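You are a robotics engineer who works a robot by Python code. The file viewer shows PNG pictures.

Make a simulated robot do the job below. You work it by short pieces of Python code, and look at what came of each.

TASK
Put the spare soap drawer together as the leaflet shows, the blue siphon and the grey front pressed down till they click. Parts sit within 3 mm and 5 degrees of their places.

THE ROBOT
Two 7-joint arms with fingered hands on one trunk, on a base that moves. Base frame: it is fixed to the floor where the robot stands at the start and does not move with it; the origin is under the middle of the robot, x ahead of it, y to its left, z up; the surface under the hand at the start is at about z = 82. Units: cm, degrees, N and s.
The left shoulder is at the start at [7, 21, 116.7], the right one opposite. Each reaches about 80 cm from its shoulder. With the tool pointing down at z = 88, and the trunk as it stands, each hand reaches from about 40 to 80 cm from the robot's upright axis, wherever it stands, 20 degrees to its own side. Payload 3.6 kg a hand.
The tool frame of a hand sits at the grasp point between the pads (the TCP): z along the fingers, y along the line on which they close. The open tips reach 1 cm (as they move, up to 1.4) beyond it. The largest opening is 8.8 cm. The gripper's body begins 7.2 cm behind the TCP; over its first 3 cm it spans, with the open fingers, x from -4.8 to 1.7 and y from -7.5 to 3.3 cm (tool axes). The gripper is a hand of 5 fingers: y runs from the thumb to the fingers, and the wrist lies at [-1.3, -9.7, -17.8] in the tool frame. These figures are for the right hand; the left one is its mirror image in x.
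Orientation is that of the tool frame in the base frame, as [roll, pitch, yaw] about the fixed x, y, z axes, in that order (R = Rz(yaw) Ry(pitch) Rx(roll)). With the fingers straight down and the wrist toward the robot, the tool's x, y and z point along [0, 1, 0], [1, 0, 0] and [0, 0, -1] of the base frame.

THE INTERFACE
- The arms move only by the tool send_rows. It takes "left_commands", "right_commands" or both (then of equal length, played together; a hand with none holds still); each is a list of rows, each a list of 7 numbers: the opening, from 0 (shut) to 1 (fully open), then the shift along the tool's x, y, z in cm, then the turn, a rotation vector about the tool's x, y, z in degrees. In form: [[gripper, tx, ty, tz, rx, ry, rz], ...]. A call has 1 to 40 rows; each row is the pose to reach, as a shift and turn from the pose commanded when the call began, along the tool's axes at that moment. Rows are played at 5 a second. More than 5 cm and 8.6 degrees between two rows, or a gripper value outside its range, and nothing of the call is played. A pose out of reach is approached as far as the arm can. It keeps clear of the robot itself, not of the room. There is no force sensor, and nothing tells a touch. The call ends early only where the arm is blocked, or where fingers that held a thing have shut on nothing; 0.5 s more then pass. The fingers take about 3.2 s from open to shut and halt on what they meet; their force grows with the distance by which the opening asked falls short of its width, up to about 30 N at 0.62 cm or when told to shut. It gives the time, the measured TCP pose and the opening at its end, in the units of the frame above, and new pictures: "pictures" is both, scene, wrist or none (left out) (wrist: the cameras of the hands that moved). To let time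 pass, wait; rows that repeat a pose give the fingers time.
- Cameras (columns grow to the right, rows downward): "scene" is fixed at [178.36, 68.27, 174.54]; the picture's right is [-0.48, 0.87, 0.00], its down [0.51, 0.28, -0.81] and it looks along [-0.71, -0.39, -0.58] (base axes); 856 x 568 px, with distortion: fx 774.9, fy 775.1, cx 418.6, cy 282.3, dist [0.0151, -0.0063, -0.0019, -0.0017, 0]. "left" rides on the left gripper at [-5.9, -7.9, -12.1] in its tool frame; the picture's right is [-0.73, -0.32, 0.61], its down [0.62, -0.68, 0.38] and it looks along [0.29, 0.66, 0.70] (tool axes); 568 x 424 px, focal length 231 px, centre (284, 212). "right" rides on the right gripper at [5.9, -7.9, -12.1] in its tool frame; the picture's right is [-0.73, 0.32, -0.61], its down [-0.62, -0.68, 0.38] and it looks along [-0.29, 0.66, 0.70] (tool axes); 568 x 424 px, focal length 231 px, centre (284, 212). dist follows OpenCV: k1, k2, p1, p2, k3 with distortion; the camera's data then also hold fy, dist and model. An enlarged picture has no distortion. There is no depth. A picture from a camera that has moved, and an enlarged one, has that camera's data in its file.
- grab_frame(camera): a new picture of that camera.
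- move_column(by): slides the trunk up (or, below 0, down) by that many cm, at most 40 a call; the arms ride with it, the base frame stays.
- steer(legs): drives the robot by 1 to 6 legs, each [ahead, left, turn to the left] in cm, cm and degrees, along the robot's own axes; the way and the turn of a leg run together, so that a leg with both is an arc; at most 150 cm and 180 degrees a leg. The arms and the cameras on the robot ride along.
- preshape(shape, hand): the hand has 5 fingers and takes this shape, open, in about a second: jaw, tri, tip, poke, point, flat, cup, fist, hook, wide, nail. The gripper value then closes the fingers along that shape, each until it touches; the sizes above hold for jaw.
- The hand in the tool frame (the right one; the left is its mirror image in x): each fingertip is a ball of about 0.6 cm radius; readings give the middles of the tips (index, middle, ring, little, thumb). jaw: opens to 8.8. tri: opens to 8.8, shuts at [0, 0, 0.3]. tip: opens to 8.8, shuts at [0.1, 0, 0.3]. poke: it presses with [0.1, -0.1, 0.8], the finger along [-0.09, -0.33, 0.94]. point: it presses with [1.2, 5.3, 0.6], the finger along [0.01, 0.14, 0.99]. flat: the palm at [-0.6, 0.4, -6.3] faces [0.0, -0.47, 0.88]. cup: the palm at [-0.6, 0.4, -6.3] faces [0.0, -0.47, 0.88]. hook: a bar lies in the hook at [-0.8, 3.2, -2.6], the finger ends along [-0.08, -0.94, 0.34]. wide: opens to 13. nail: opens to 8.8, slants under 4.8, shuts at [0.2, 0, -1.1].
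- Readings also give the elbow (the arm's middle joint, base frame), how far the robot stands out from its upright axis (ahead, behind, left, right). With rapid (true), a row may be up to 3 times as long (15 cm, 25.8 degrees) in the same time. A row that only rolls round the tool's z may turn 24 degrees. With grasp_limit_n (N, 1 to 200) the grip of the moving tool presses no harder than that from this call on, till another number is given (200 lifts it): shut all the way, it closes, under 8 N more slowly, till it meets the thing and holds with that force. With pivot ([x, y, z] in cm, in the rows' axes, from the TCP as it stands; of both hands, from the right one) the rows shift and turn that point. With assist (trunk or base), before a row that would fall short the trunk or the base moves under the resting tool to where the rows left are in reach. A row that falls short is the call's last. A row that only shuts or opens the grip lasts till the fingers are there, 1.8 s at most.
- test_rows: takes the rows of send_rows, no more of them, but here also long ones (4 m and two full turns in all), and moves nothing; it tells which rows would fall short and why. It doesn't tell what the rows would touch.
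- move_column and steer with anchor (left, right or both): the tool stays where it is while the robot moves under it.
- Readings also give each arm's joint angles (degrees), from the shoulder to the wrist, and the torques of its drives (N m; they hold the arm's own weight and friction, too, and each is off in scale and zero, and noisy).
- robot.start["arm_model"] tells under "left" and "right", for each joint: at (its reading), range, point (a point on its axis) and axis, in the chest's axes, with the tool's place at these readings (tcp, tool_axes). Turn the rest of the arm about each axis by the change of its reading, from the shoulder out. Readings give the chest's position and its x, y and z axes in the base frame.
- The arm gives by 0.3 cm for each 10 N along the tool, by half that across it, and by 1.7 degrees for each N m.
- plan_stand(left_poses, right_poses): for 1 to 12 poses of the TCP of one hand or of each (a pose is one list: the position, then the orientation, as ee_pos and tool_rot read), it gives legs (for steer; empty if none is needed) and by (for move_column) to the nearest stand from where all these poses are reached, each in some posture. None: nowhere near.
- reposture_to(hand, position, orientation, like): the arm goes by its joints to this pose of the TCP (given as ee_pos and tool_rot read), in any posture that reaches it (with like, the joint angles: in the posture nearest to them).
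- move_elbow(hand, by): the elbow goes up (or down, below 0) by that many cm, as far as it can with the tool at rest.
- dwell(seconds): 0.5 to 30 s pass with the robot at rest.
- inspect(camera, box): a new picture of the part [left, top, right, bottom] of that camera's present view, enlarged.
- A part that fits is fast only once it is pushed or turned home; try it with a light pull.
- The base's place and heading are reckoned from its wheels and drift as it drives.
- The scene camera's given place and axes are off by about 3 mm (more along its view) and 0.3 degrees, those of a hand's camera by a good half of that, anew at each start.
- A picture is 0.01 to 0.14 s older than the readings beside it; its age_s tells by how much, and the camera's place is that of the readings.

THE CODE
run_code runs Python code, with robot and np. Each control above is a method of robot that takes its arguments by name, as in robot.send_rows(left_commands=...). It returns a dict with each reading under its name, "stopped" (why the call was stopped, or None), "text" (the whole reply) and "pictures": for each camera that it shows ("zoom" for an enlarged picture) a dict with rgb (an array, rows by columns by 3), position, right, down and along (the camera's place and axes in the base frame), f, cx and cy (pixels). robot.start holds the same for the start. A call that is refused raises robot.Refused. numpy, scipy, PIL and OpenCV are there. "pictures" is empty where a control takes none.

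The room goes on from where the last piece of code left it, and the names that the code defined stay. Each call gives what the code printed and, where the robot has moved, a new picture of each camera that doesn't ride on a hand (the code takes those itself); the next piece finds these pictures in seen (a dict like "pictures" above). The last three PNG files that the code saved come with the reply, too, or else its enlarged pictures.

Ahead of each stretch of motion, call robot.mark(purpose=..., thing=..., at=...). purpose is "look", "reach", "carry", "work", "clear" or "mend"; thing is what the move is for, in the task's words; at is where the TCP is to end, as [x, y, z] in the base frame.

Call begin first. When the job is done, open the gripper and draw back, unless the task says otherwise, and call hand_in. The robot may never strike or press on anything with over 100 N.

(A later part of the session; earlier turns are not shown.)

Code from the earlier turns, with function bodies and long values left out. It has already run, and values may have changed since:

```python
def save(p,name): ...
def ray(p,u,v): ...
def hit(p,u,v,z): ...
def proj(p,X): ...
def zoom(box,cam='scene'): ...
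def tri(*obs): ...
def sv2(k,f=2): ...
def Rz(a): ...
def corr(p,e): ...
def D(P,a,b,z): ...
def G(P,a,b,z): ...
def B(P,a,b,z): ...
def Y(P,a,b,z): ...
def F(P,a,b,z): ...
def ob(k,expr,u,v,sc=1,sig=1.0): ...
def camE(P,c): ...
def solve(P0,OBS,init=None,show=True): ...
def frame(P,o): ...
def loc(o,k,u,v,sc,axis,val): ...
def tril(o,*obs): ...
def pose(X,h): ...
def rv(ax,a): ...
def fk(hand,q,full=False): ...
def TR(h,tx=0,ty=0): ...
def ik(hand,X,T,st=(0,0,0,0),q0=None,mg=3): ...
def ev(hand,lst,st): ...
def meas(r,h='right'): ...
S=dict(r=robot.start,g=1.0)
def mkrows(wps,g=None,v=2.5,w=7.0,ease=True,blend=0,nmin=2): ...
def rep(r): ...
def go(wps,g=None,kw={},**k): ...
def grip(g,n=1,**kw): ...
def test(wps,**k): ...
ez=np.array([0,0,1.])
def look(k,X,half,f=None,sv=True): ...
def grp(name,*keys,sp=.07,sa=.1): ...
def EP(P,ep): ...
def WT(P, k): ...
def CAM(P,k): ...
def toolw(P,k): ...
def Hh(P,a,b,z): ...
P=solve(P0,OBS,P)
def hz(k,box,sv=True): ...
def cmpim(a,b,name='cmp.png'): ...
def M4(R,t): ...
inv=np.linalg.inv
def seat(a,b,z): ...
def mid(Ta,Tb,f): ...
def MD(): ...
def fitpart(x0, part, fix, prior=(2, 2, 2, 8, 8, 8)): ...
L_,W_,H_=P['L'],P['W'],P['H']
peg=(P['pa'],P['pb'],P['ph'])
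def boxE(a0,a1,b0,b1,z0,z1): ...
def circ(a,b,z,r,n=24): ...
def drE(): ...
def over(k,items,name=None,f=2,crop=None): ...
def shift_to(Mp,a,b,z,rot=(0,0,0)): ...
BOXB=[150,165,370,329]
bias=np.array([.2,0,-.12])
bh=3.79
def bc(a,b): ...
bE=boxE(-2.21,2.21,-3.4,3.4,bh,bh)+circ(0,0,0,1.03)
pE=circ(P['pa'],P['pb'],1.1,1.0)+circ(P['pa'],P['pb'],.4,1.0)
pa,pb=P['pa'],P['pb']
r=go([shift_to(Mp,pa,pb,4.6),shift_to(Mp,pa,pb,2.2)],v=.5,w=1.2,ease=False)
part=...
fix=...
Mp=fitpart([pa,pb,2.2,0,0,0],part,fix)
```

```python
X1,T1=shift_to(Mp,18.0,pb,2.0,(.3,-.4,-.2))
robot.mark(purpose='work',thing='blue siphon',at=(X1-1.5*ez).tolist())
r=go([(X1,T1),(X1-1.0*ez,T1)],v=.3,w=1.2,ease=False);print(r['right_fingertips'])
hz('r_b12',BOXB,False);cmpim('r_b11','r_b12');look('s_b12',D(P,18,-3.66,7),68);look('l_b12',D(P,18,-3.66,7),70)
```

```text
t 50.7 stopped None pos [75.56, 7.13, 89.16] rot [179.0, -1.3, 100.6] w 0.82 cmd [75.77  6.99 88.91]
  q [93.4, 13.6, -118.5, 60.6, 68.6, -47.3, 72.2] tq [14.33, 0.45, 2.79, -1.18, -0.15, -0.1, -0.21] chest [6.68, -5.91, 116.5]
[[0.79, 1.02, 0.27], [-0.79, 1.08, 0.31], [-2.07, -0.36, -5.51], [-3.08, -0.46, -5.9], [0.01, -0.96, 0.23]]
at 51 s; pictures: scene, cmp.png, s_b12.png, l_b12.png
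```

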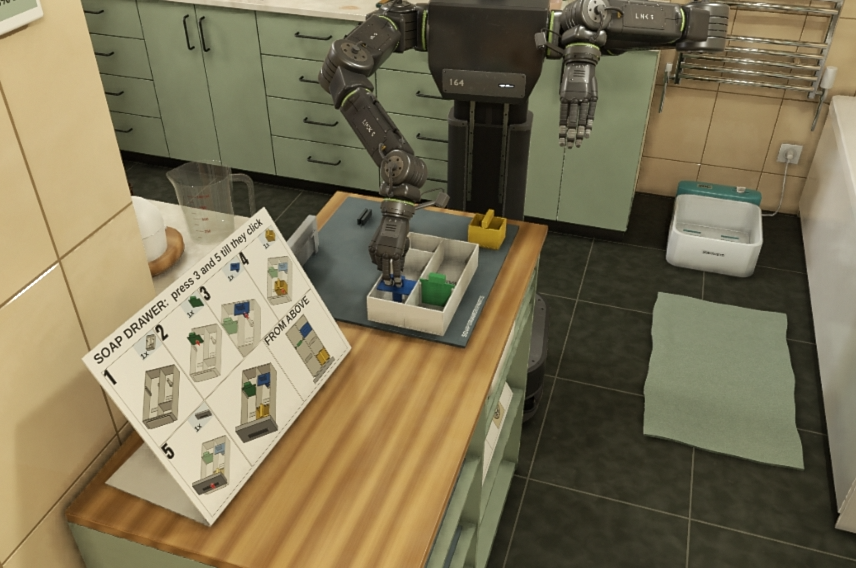

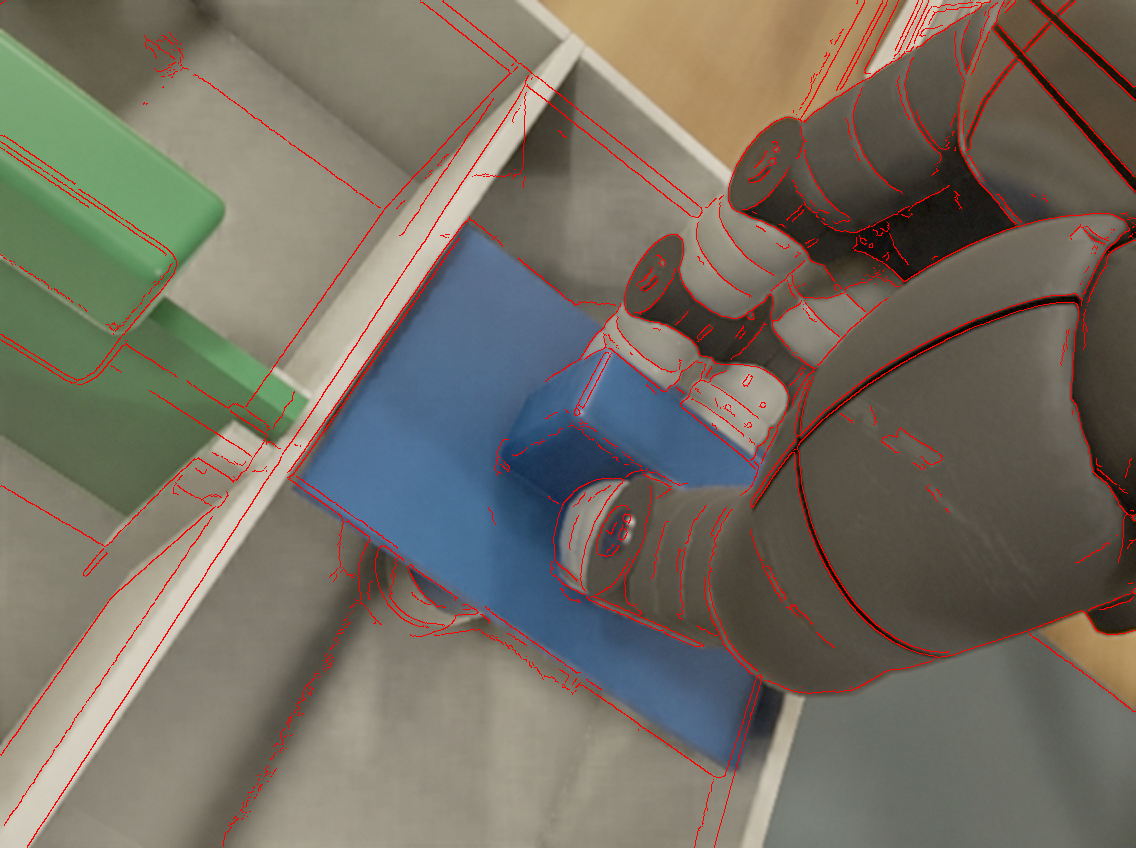

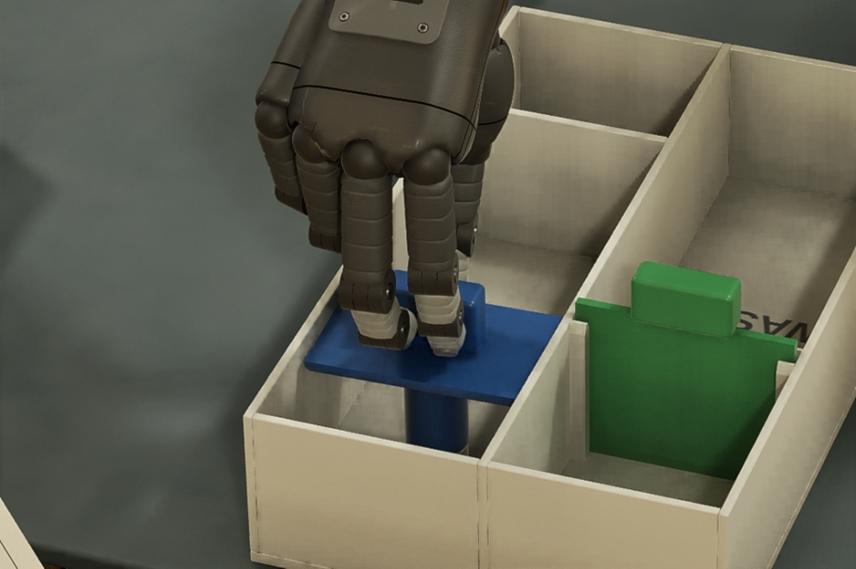

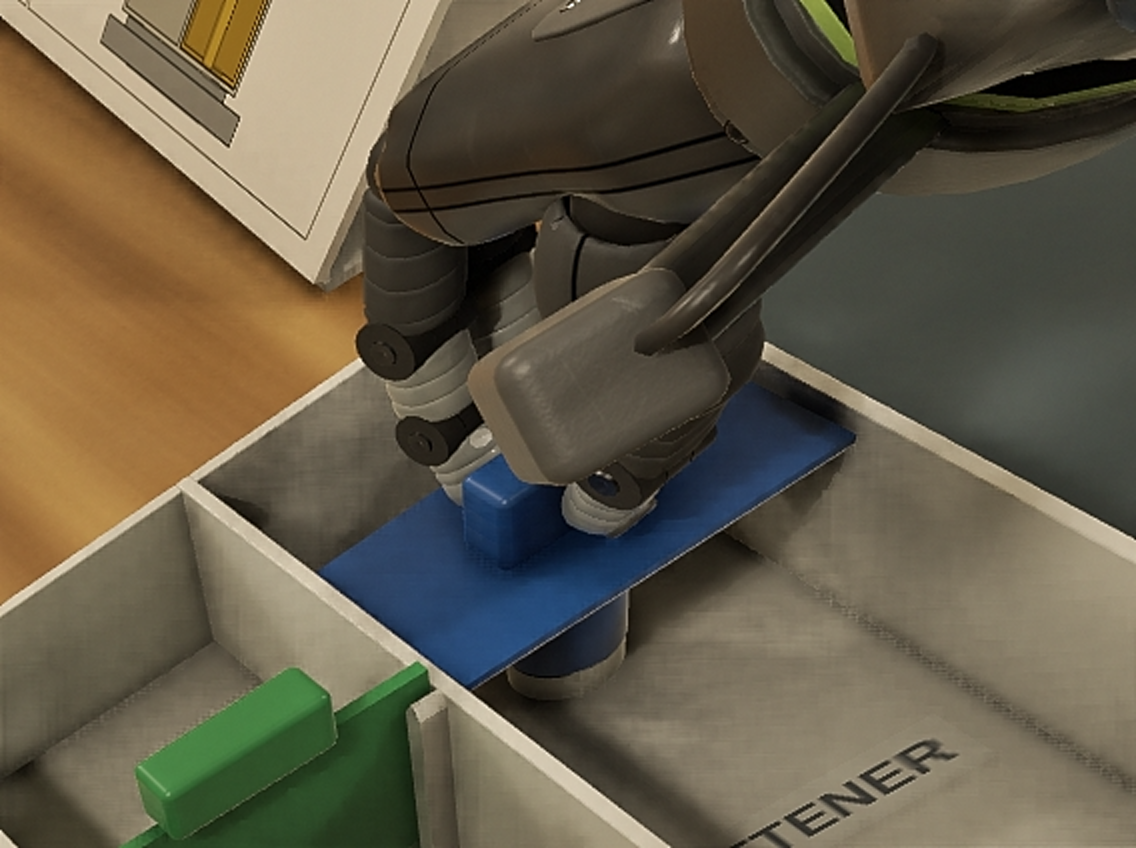

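```python
look('l_c0',D(P,pa,pb,2),40)
def jac(q):
    X,T,p,a=fk('right',q,True);return np.array([np.cross(a[i],(X-p[i])/100) for i in range(7)])
def force(r,tq0):
    J=jac(r['right_joint angles']);d=np.array(r['right_joint torques'])-tq0;w=1/np.array([.5,.5,.25,.25,.1,.1,.05])
    return (Rz(18.1)@np.linalg.lstsq(J*w[:,None],d*w,rcond=None)[0]).round(1)
tq0=np.array([17.1,0.35,4.15,-1.4,-0.4,0.28,-0.08]);print(force(S['r'],tq0))
r=go([(S['X']-.5*ez,S['T'])],v=.17,ease=False);print(r['right_fingertips'],force(r,tq0))
hz('r_b13',BOXB,False);look('s_b13',D(P,18,-3.66,7),68,sv=False);look('l_c1',D(P,pa,pb,2),40);cmpim('s_b12','s_b13')
```

```text
[-0.1 -1.1 -4.1]
t 51.7 stopped None pos [75.67, 7.15, 88.98] rot [178.8, -1.3, 100.6] w 0.89 cmd [75.77  6.99 88.41]
  q [93.0, 13.4, -118.4, 60.1, 68.4, -47.1, 72.2] tq [10.12, 0.01, 1.34, -0.03, 0.31, -0.24, -0.25] chest [6.59, -5.89, 116.71]
[[0.79, 1.02, 0.27], [-0.84, 0.99, 0.32], [-2.07, -0.36, -5.51], [-3.08, -0.46, -5.9], [0.01, -0.96, 0.23]] [ -0.3  -0.2 -10.7]
at 52 s; pictures: scene, l_c0.png, l_c1.png, cmp.png
```

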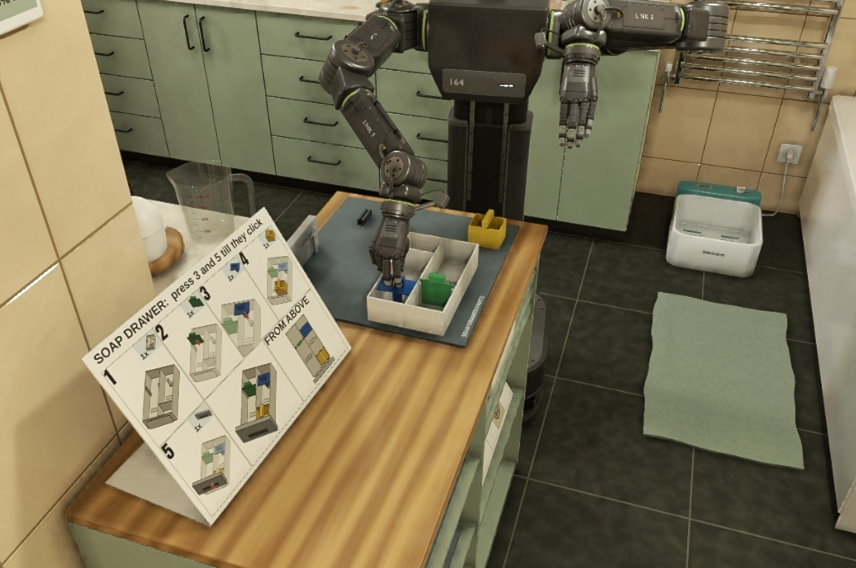

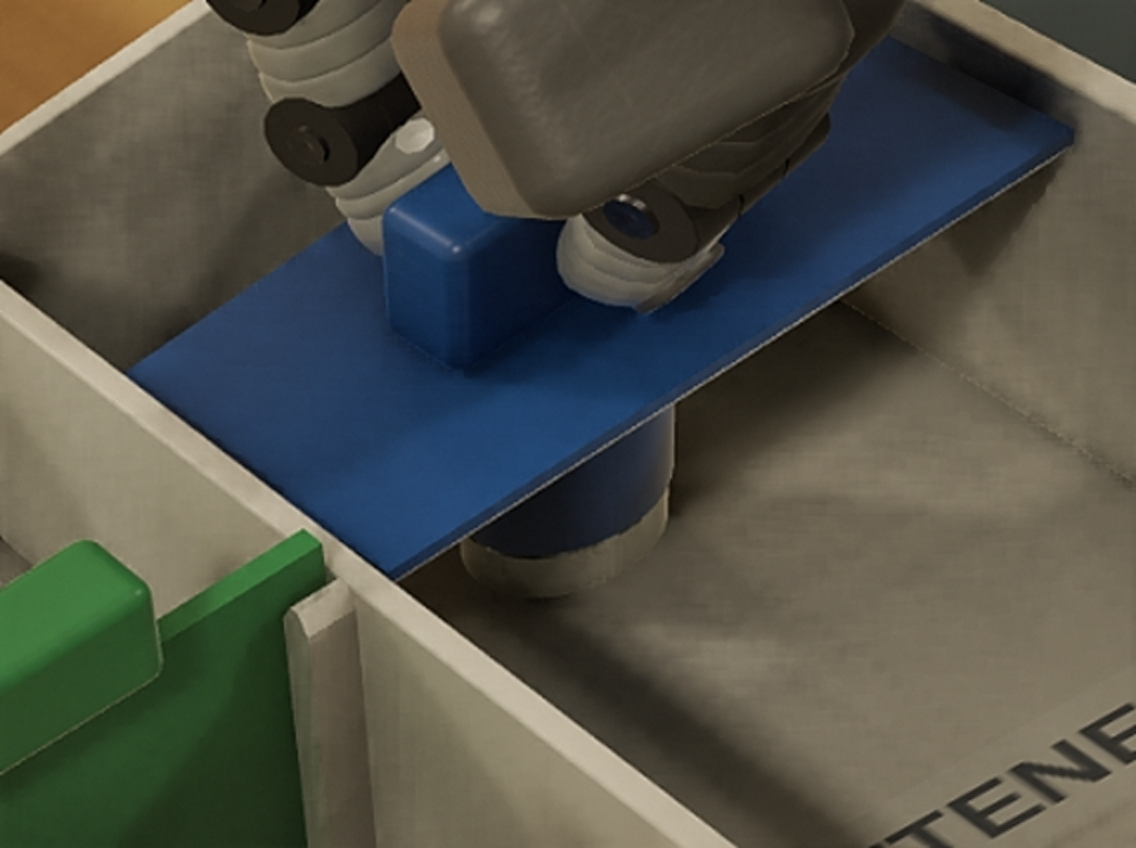

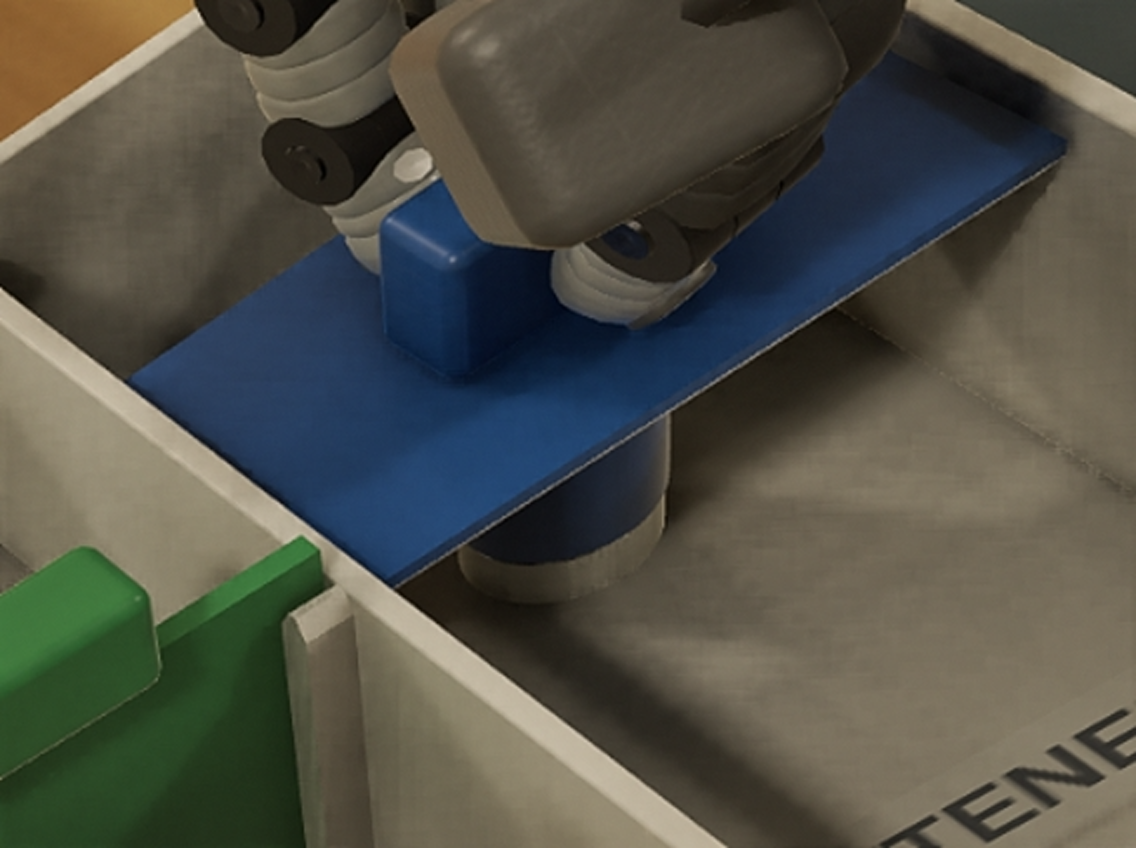

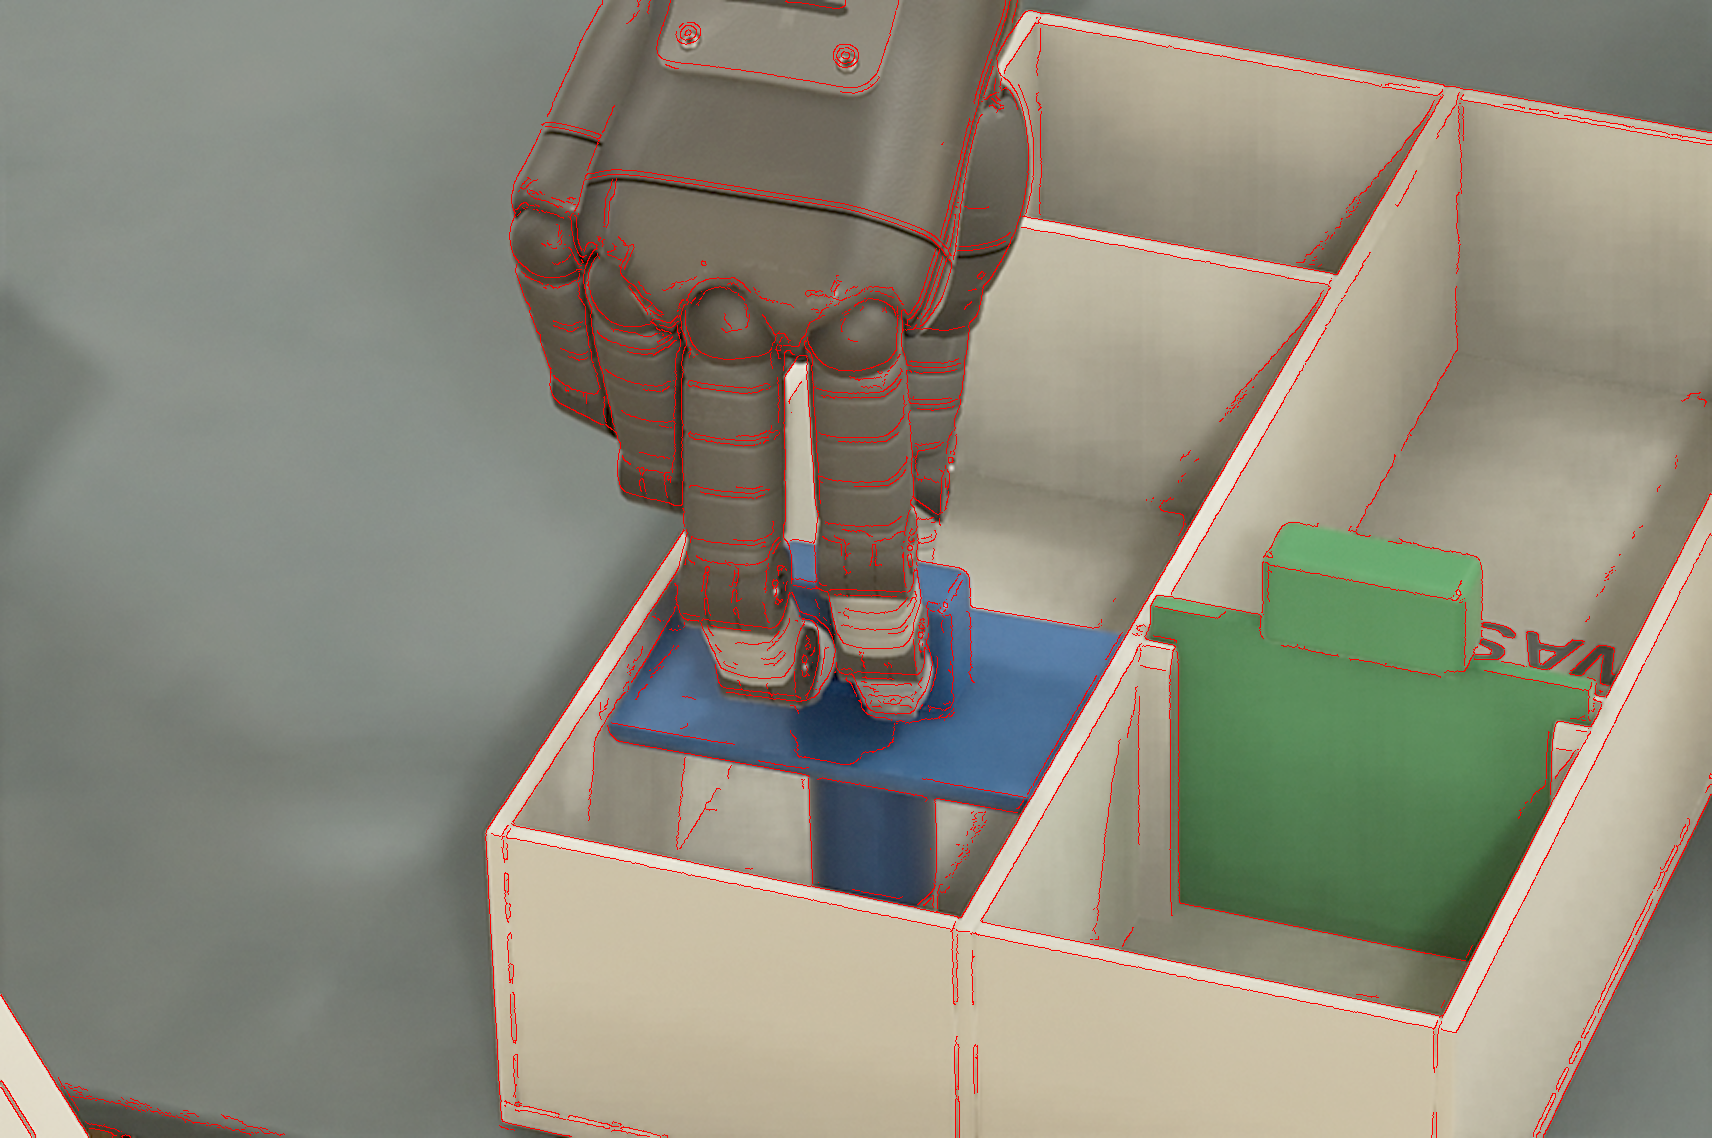

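```python
r=go([(S['X']-.75*ez,S['T'])],v=.25,ease=False);print(r['right_fingertips'],force(r,tq0))
look('s_b14',D(P,18,-3.66,7),68,sv=False);cmpim('s_b13','s_b14','cmpA.png')
X=S['X'].copy();X[2]=89.55
r=go([(X,S['T'])],v=.45,ease=False);print(r['right_fingertips'],force(r,tq0))
look('s_b15',D(P,18,-3.66,7),68,sv=False);look('l_c2',D(P,pa,pb,2),40);cmpim('s_b14','s_b15')
```

```text
t 52.5 stopped None pos [75.53, 7.18, 88.83] rot [178.6, -1.4, 100.7] w 0.94 cmd [75.77  6.99 87.66]
  q [92.6, 13.4, -118.4, 59.9, 68.0, -46.9, 72.4] tq [5.31, -0.26, -0.49, 1.15, 0.68, -0.53, -0.33] chest [6.46, -6.0, 116.52]
[[0.79, 1.02, 0.27], [-0.84, 1.13, 0.27], [-2.07, -0.36, -5.51], [-3.08, -0.46, -5.9], [-0.07, -0.92, 0.15]] [ -0.2   0.  -18.2]
t 54.1 stopped None pos [75.54, 7.2, 89.58] rot [179.1, -1.3, 100.7] w 0.65 cmd [75.77  6.99 89.55]
  q [94.7, 13.6, -119.6, 61.4, 69.9, -47.3, 72.5] tq [19.77, 1.16, 4.39, -1.57, -0.65, 0.29, -0.09] chest [6.89, -5.81, 116.49]
[[0.79, 1.02, 0.27], [-0.7, 1.09, 0.37], [-2.07, -0.36, -5.51], [-3.08, -0.46, -5.9], [-0.01, -1.04, 0.21]] [-0.5 -1.1  3.5]
at 54 s; pictures: scene, cmpA.png, l_c2.png, cmp.png
```

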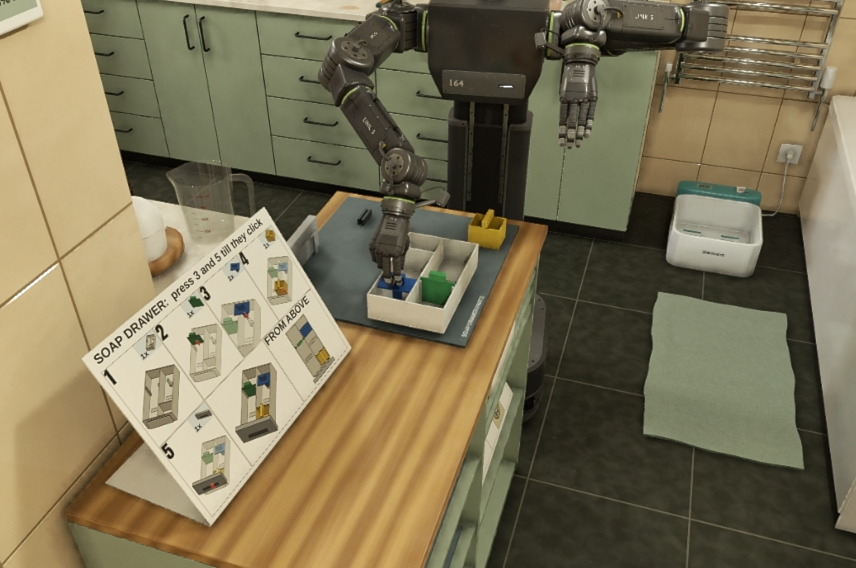

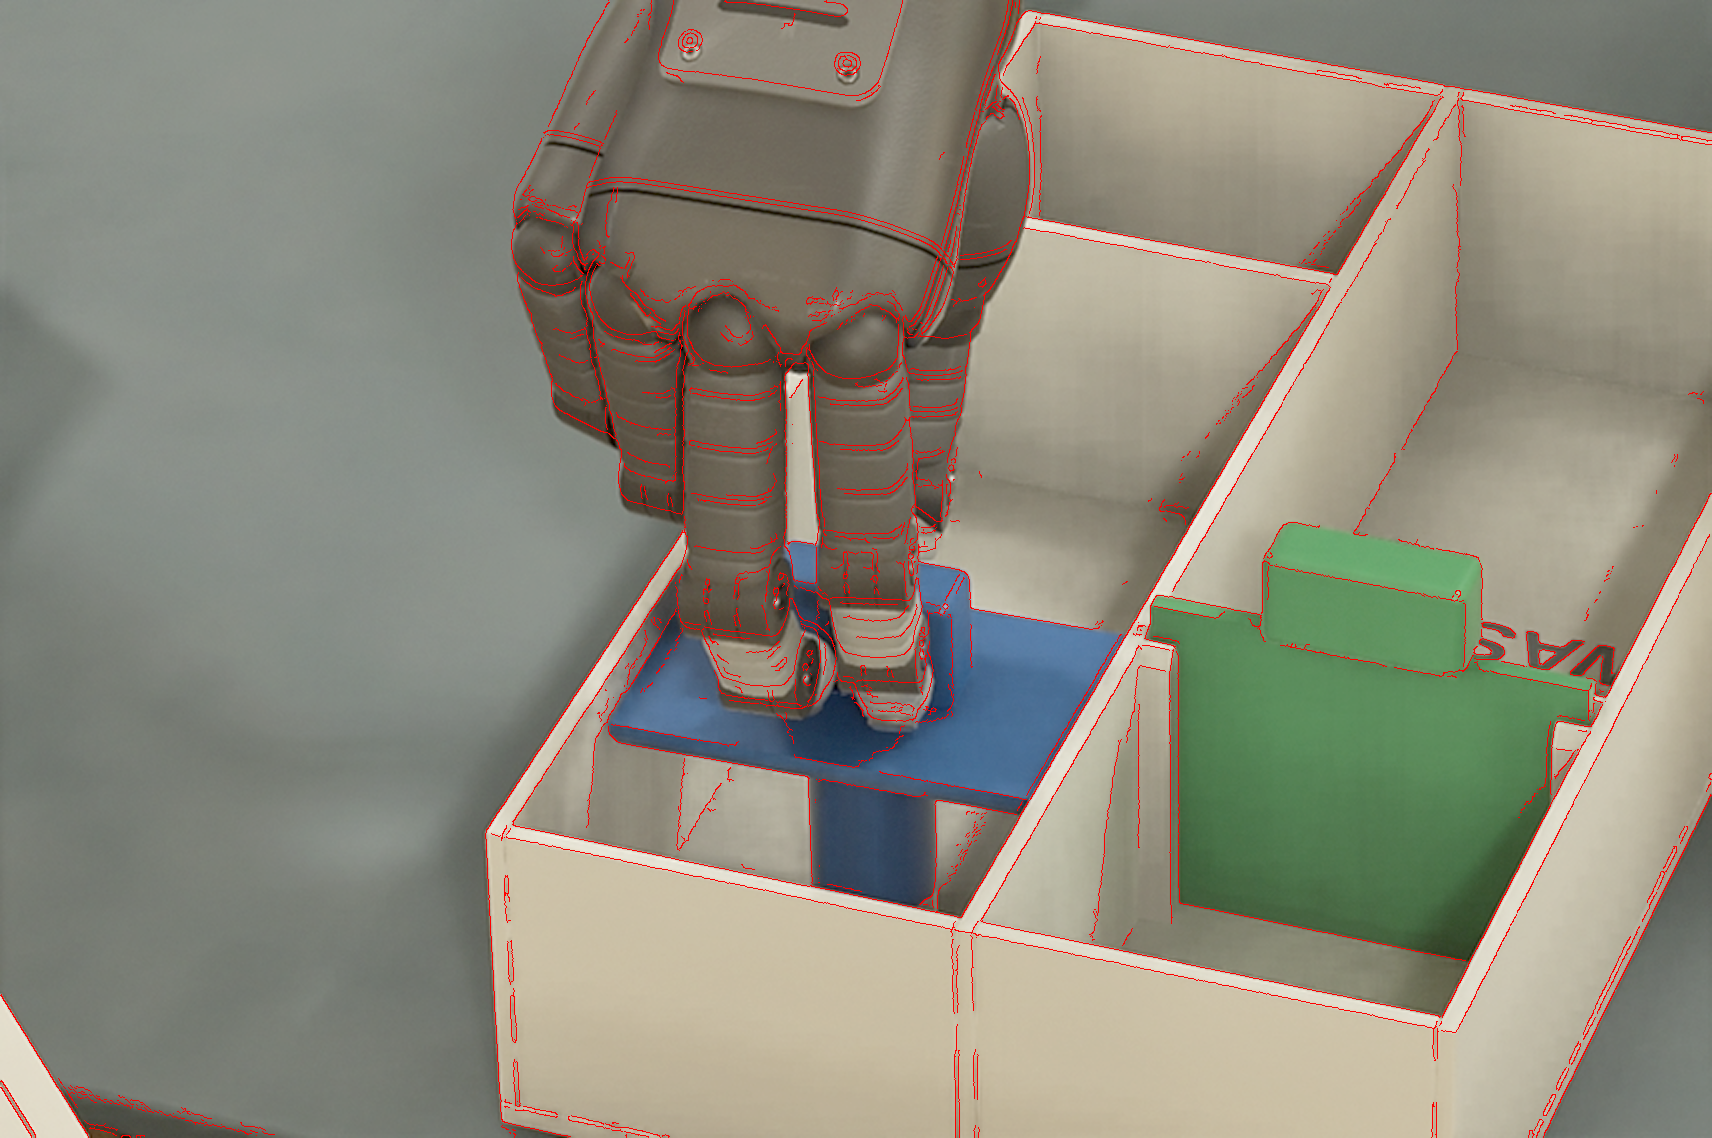

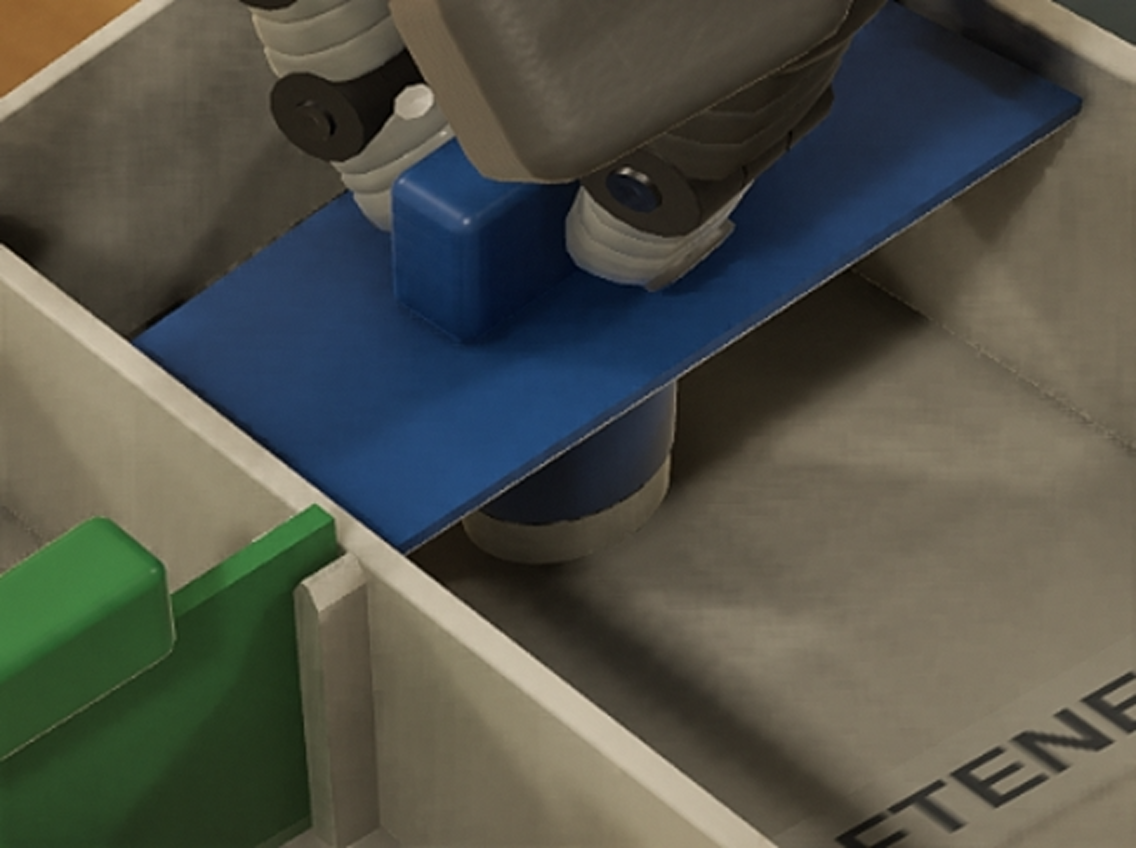

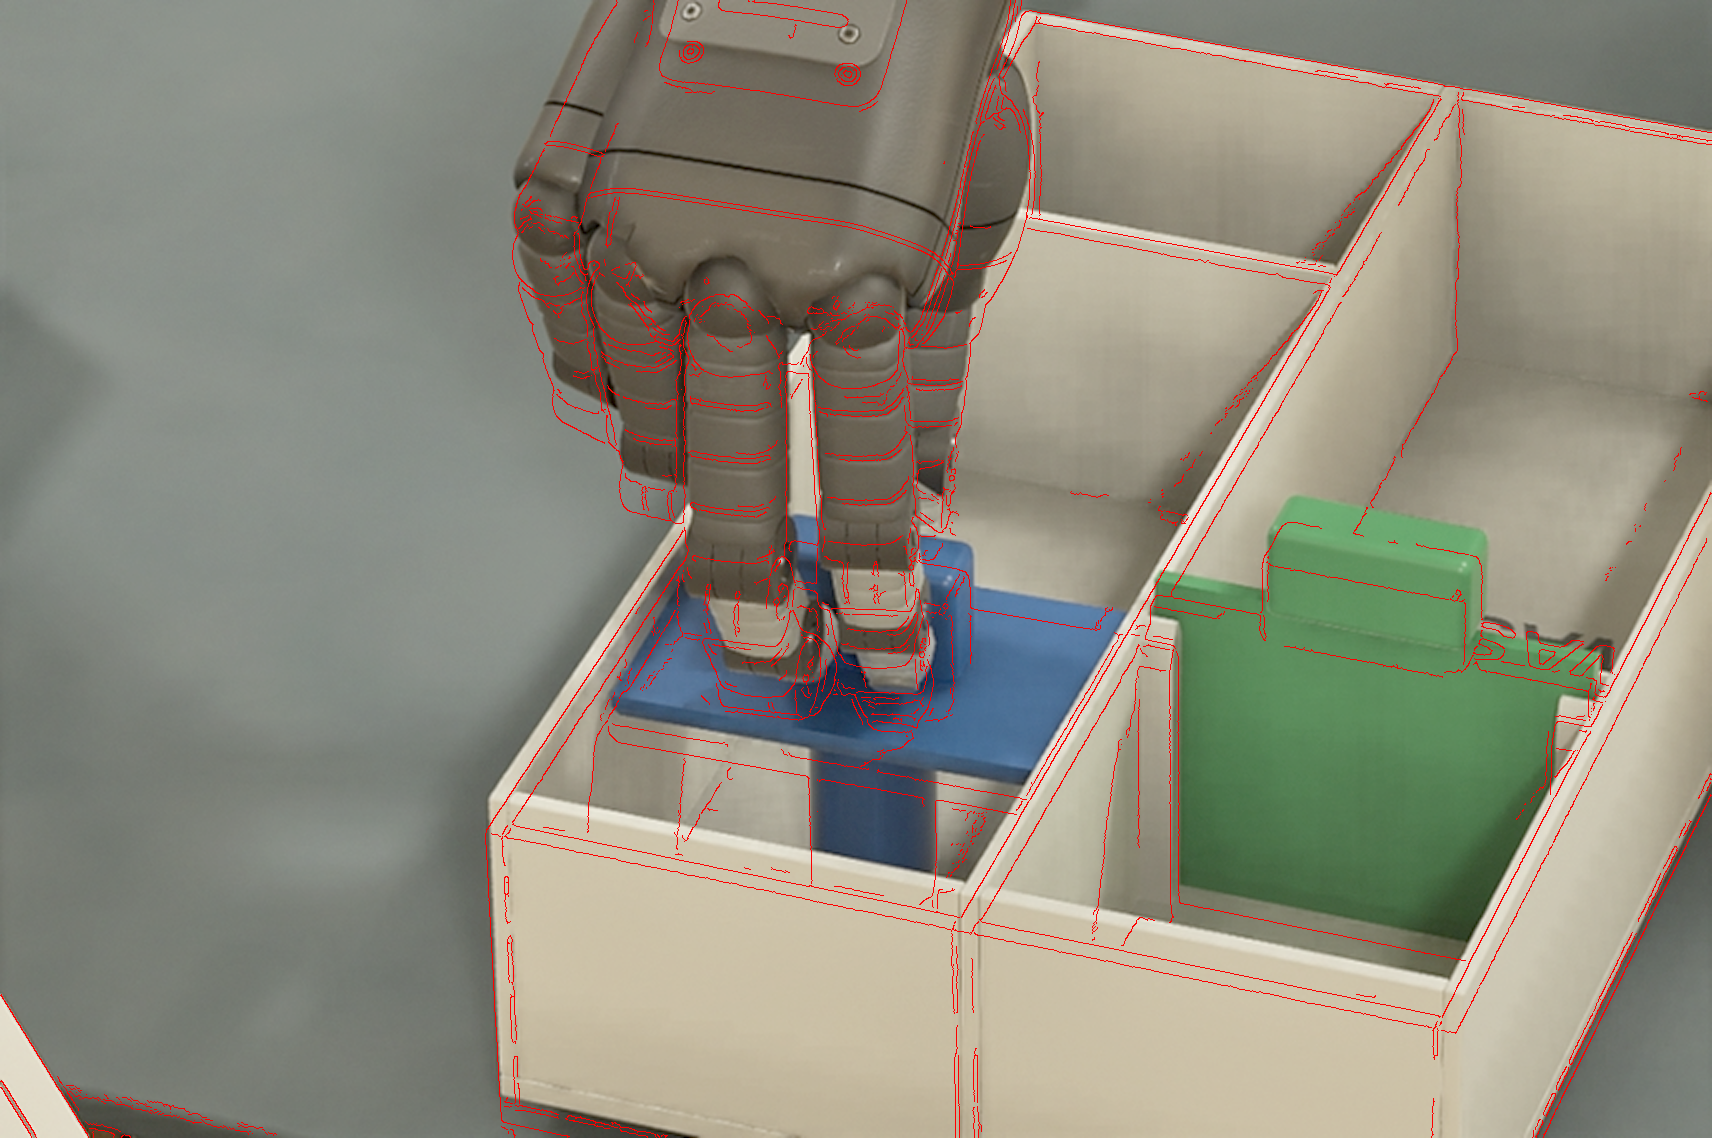

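```python
X=S['X'].copy();X[2]=88.95
r=go([(X,S['T'])],v=.3,ease=False);print(force(r,tq0))
robot.mark(purpose='clear',thing='blue siphon',at=(X+4*ez).tolist())
grip(0.3)
Ty=TR(P['ya']+90);Xy=Y(P,0,0,6.03)
w0=(S['X']+4.5*ez,S['T'])
wps=[w0,(w0[0]*.5+Xy*.5+3.5*ez,mid(S['T'],Ty,.55)),(Xy+5.5*ez+bias,Ty),(Xy+2.5*ez+bias,Ty)]
t=test(wps+[(Xy,Ty)],v=3)
if 'every row' in t['text']:
    robot.mark(purpose='reach',thing='yellow cup',at=Xy.tolist())
    r=go(wps,v=2.5,blend=1.0)
    look('r_y6',Y(P,0,0,5),100);look('s_y6',Y(P,0,0,6),68);look('s_d6',D(P,12,0,4),75,sv=False);over('s_d6',[(MD(),drE(),(255,0,0))],crop=(100,0,760,520))
    print(toolw(P,'r_y6')[0],Xy)
    cs=[Y(P,a*2.71,b*3.44,5.0) for a,b in ((-1,1),(-1,-1),(1,-1),(1,1))]
    print((2*proj(CAM(P,'r_y6'),cs)).round(),proj(CAM(P,'s_y6'),cs).round())
```

```text
t 55.7 stopped None pos [75.66, 7.02, 89.03] rot [179.1, -1.3, 100.7] w 0.57 cmd [75.77  6.99 88.95]
  q [94.1, 13.5, -119.6, 60.9, 69.4, -46.9, 72.6] tq [17.65, 0.78, 4.08, -0.82, -0.35, 0.17, -0.14] chest [6.9, -5.81, 116.5]
[-1.9 -1.1  1.3]
t 57.3 stopped None pos [75.72, 6.98, 89.02] rot [179.1, -1.3, 100.7] w 2.65 cmd [75.77  6.99 88.95]
  q [94.1, 13.6, -119.6, 61.0, 69.4, -46.9, 72.5] tq [17.38, -0.08, 3.91, -1.25, -0.36, 0.22, -0.12] chest [6.86, -5.83, 116.5]
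  tips [[0.81, 2.05, 0.26], [-0.75, 1.91, 0.26], [-2.11, -0.55, -4.78], [-3.07, -0.73, -5.25], [0.05, -2.04, 0.3]]
every row is in reach
right fingertips at the last pose, as now bent (base frame): [[45.2, 14.7, 88.9], [46.7, 14.8, 88.9], [48.5, 12.5, 94.0], [49.5, 12.6, 94.5], [46.6, 10.8, 88.9]]
t 61.5 stopped None pos [46.5, 12.7, 91.57] rot [179.9, -0.1, -171.7] w 2.59 cmd [46.68 12.78 91.51]
  q [99.2, 23.3, -113.5, 106.7, 91.6, -31.5, 1.3] tq [13.25, 0.24, 5.21, -0.19, -0.06, 0.57, -0.14] chest [6.9, -5.89, 116.63]
[46.47905866 12.8124895  91.58347517] [46.48285404 12.78310098 89.12842731]
[[526. 125.]
 [246. 555.]
 [619. 786.]
 [795. 339.]] [[550. 294.]
 [358. 259.]
 [312. 336.]
 [508. 373.]]
at 61 s; pictures: scene, r_y6.png, s_y6.png, o_s_d6.png
```

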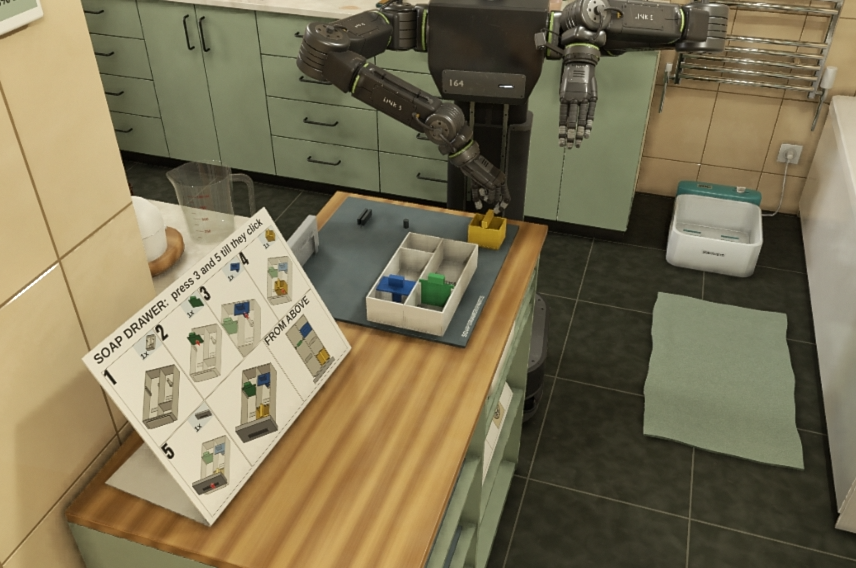

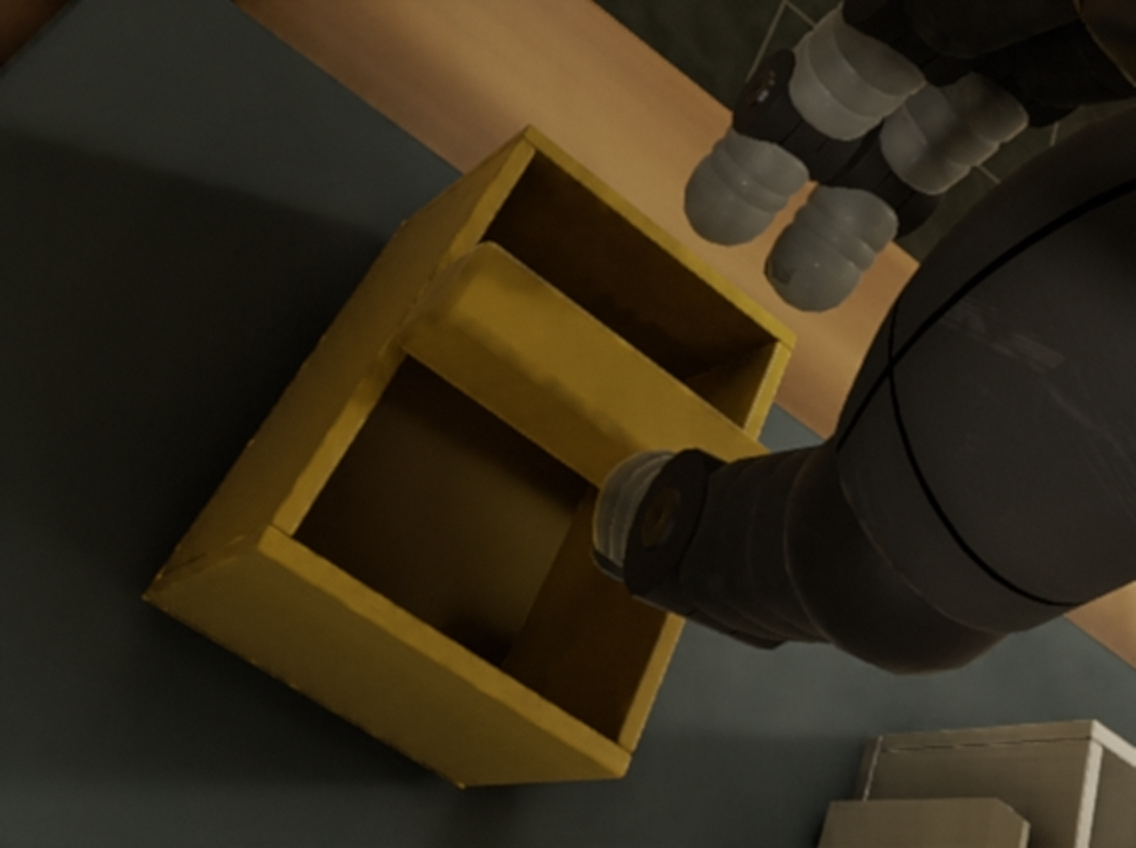

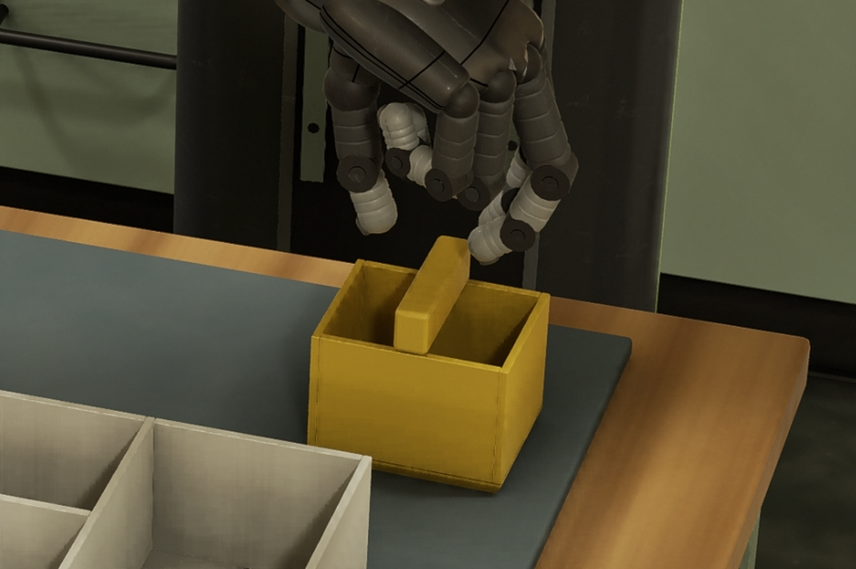

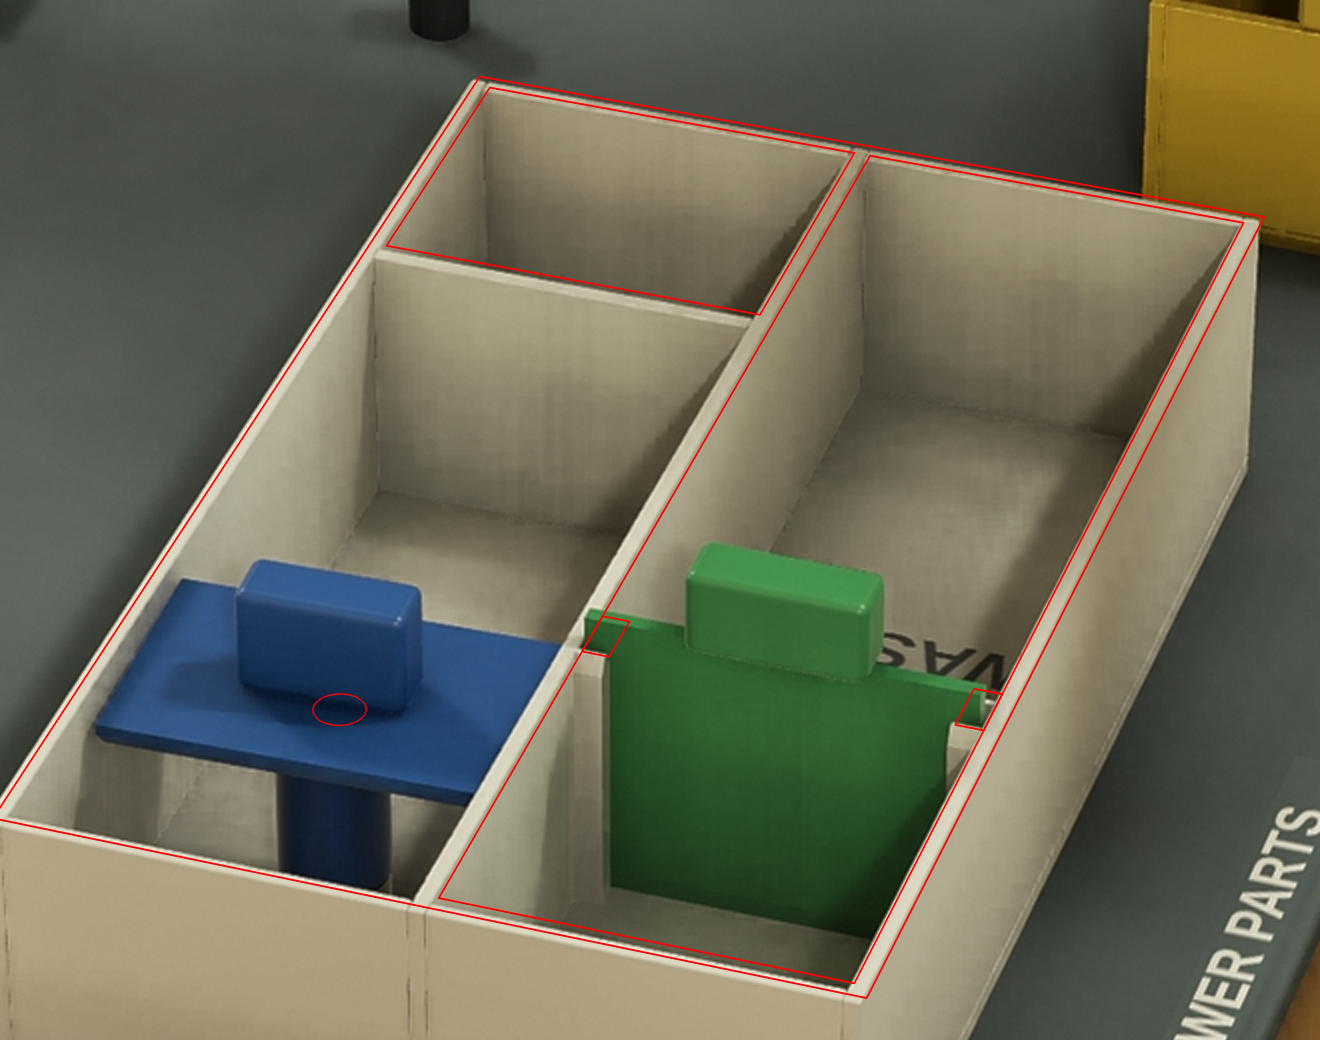

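```python
go([(S['X']+Xy-np.array([46.48,12.70,91.58]),Ty)],v=1.0)
r=grip(0.0,n=4,grasp_limit_n=6)
hz('r_y8',BOXB,False)
ya_,yb_=(0.3+P['c'])/2,-3.66
robot.mark(purpose='carry',thing='yellow cup',at=D(P,ya_,yb_,6.45).tolist())
r=go([(S['X']+3*ez,Ty)],v=1.2);print(r['right_fingertips'])
hz('r_y9',BOXB,False);cmpim('r_y8','r_y9');look('s_y9',Y(P,0,0,8),68)
```

```text
t 62.9 stopped None pos [46.49, 12.88, 89.16] rot [179.9, -0.1, -171.7] w 2.59 cmd [46.69 12.87 89.06]
  q [96.3, 22.2, -114.8, 105.0, 88.6, -29.8, 2.0] tq [13.31, 0.62, 5.07, 0.46, -0.06, 0.59, -0.11] chest [6.9, -5.88, 116.63]
t 64.8 stopped None pos [46.46, 12.85, 89.16] rot [179.9, -0.1, -171.7] w 0.78 cmd [46.69 12.87 89.06]
  q [96.3, 22.3, -114.8, 105.0, 88.4, -29.8, 2.1] tq [14.16, 0.24, 5.42, 0.1, -0.01, 0.53, -0.11] chest [6.9, -5.89, 116.63]
  tips [[0.77, 0.97, 0.37], [-0.71, 0.93, 0.26], [-2.04, -0.64, -5.06], [-3.0, -0.75, -5.62], [0.08, -1.05, 0.25]]
t 66.2 stopped None pos [46.42, 12.95, 92.05] rot [179.9, -0.1, -171.7] w 0.78 cmd [46.69 12.87 92.06]
  q [98.9, 23.5, -112.3, 106.7, 91.7, -32.7, 1.2] tq [14.48, 0.79, 5.92, 0.38, 0.08, 0.46, -0.15] chest [6.9, -5.89, 116.63]
[[0.77, 0.97, 0.37], [-0.73, 1.05, 0.37], [-2.09, -0.42, -5.44], [-3.03, -0.51, -5.9], [0.08, -1.05, 0.25]]
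at 66 s; pictures: scene, cmp.png, s_y9.png
```

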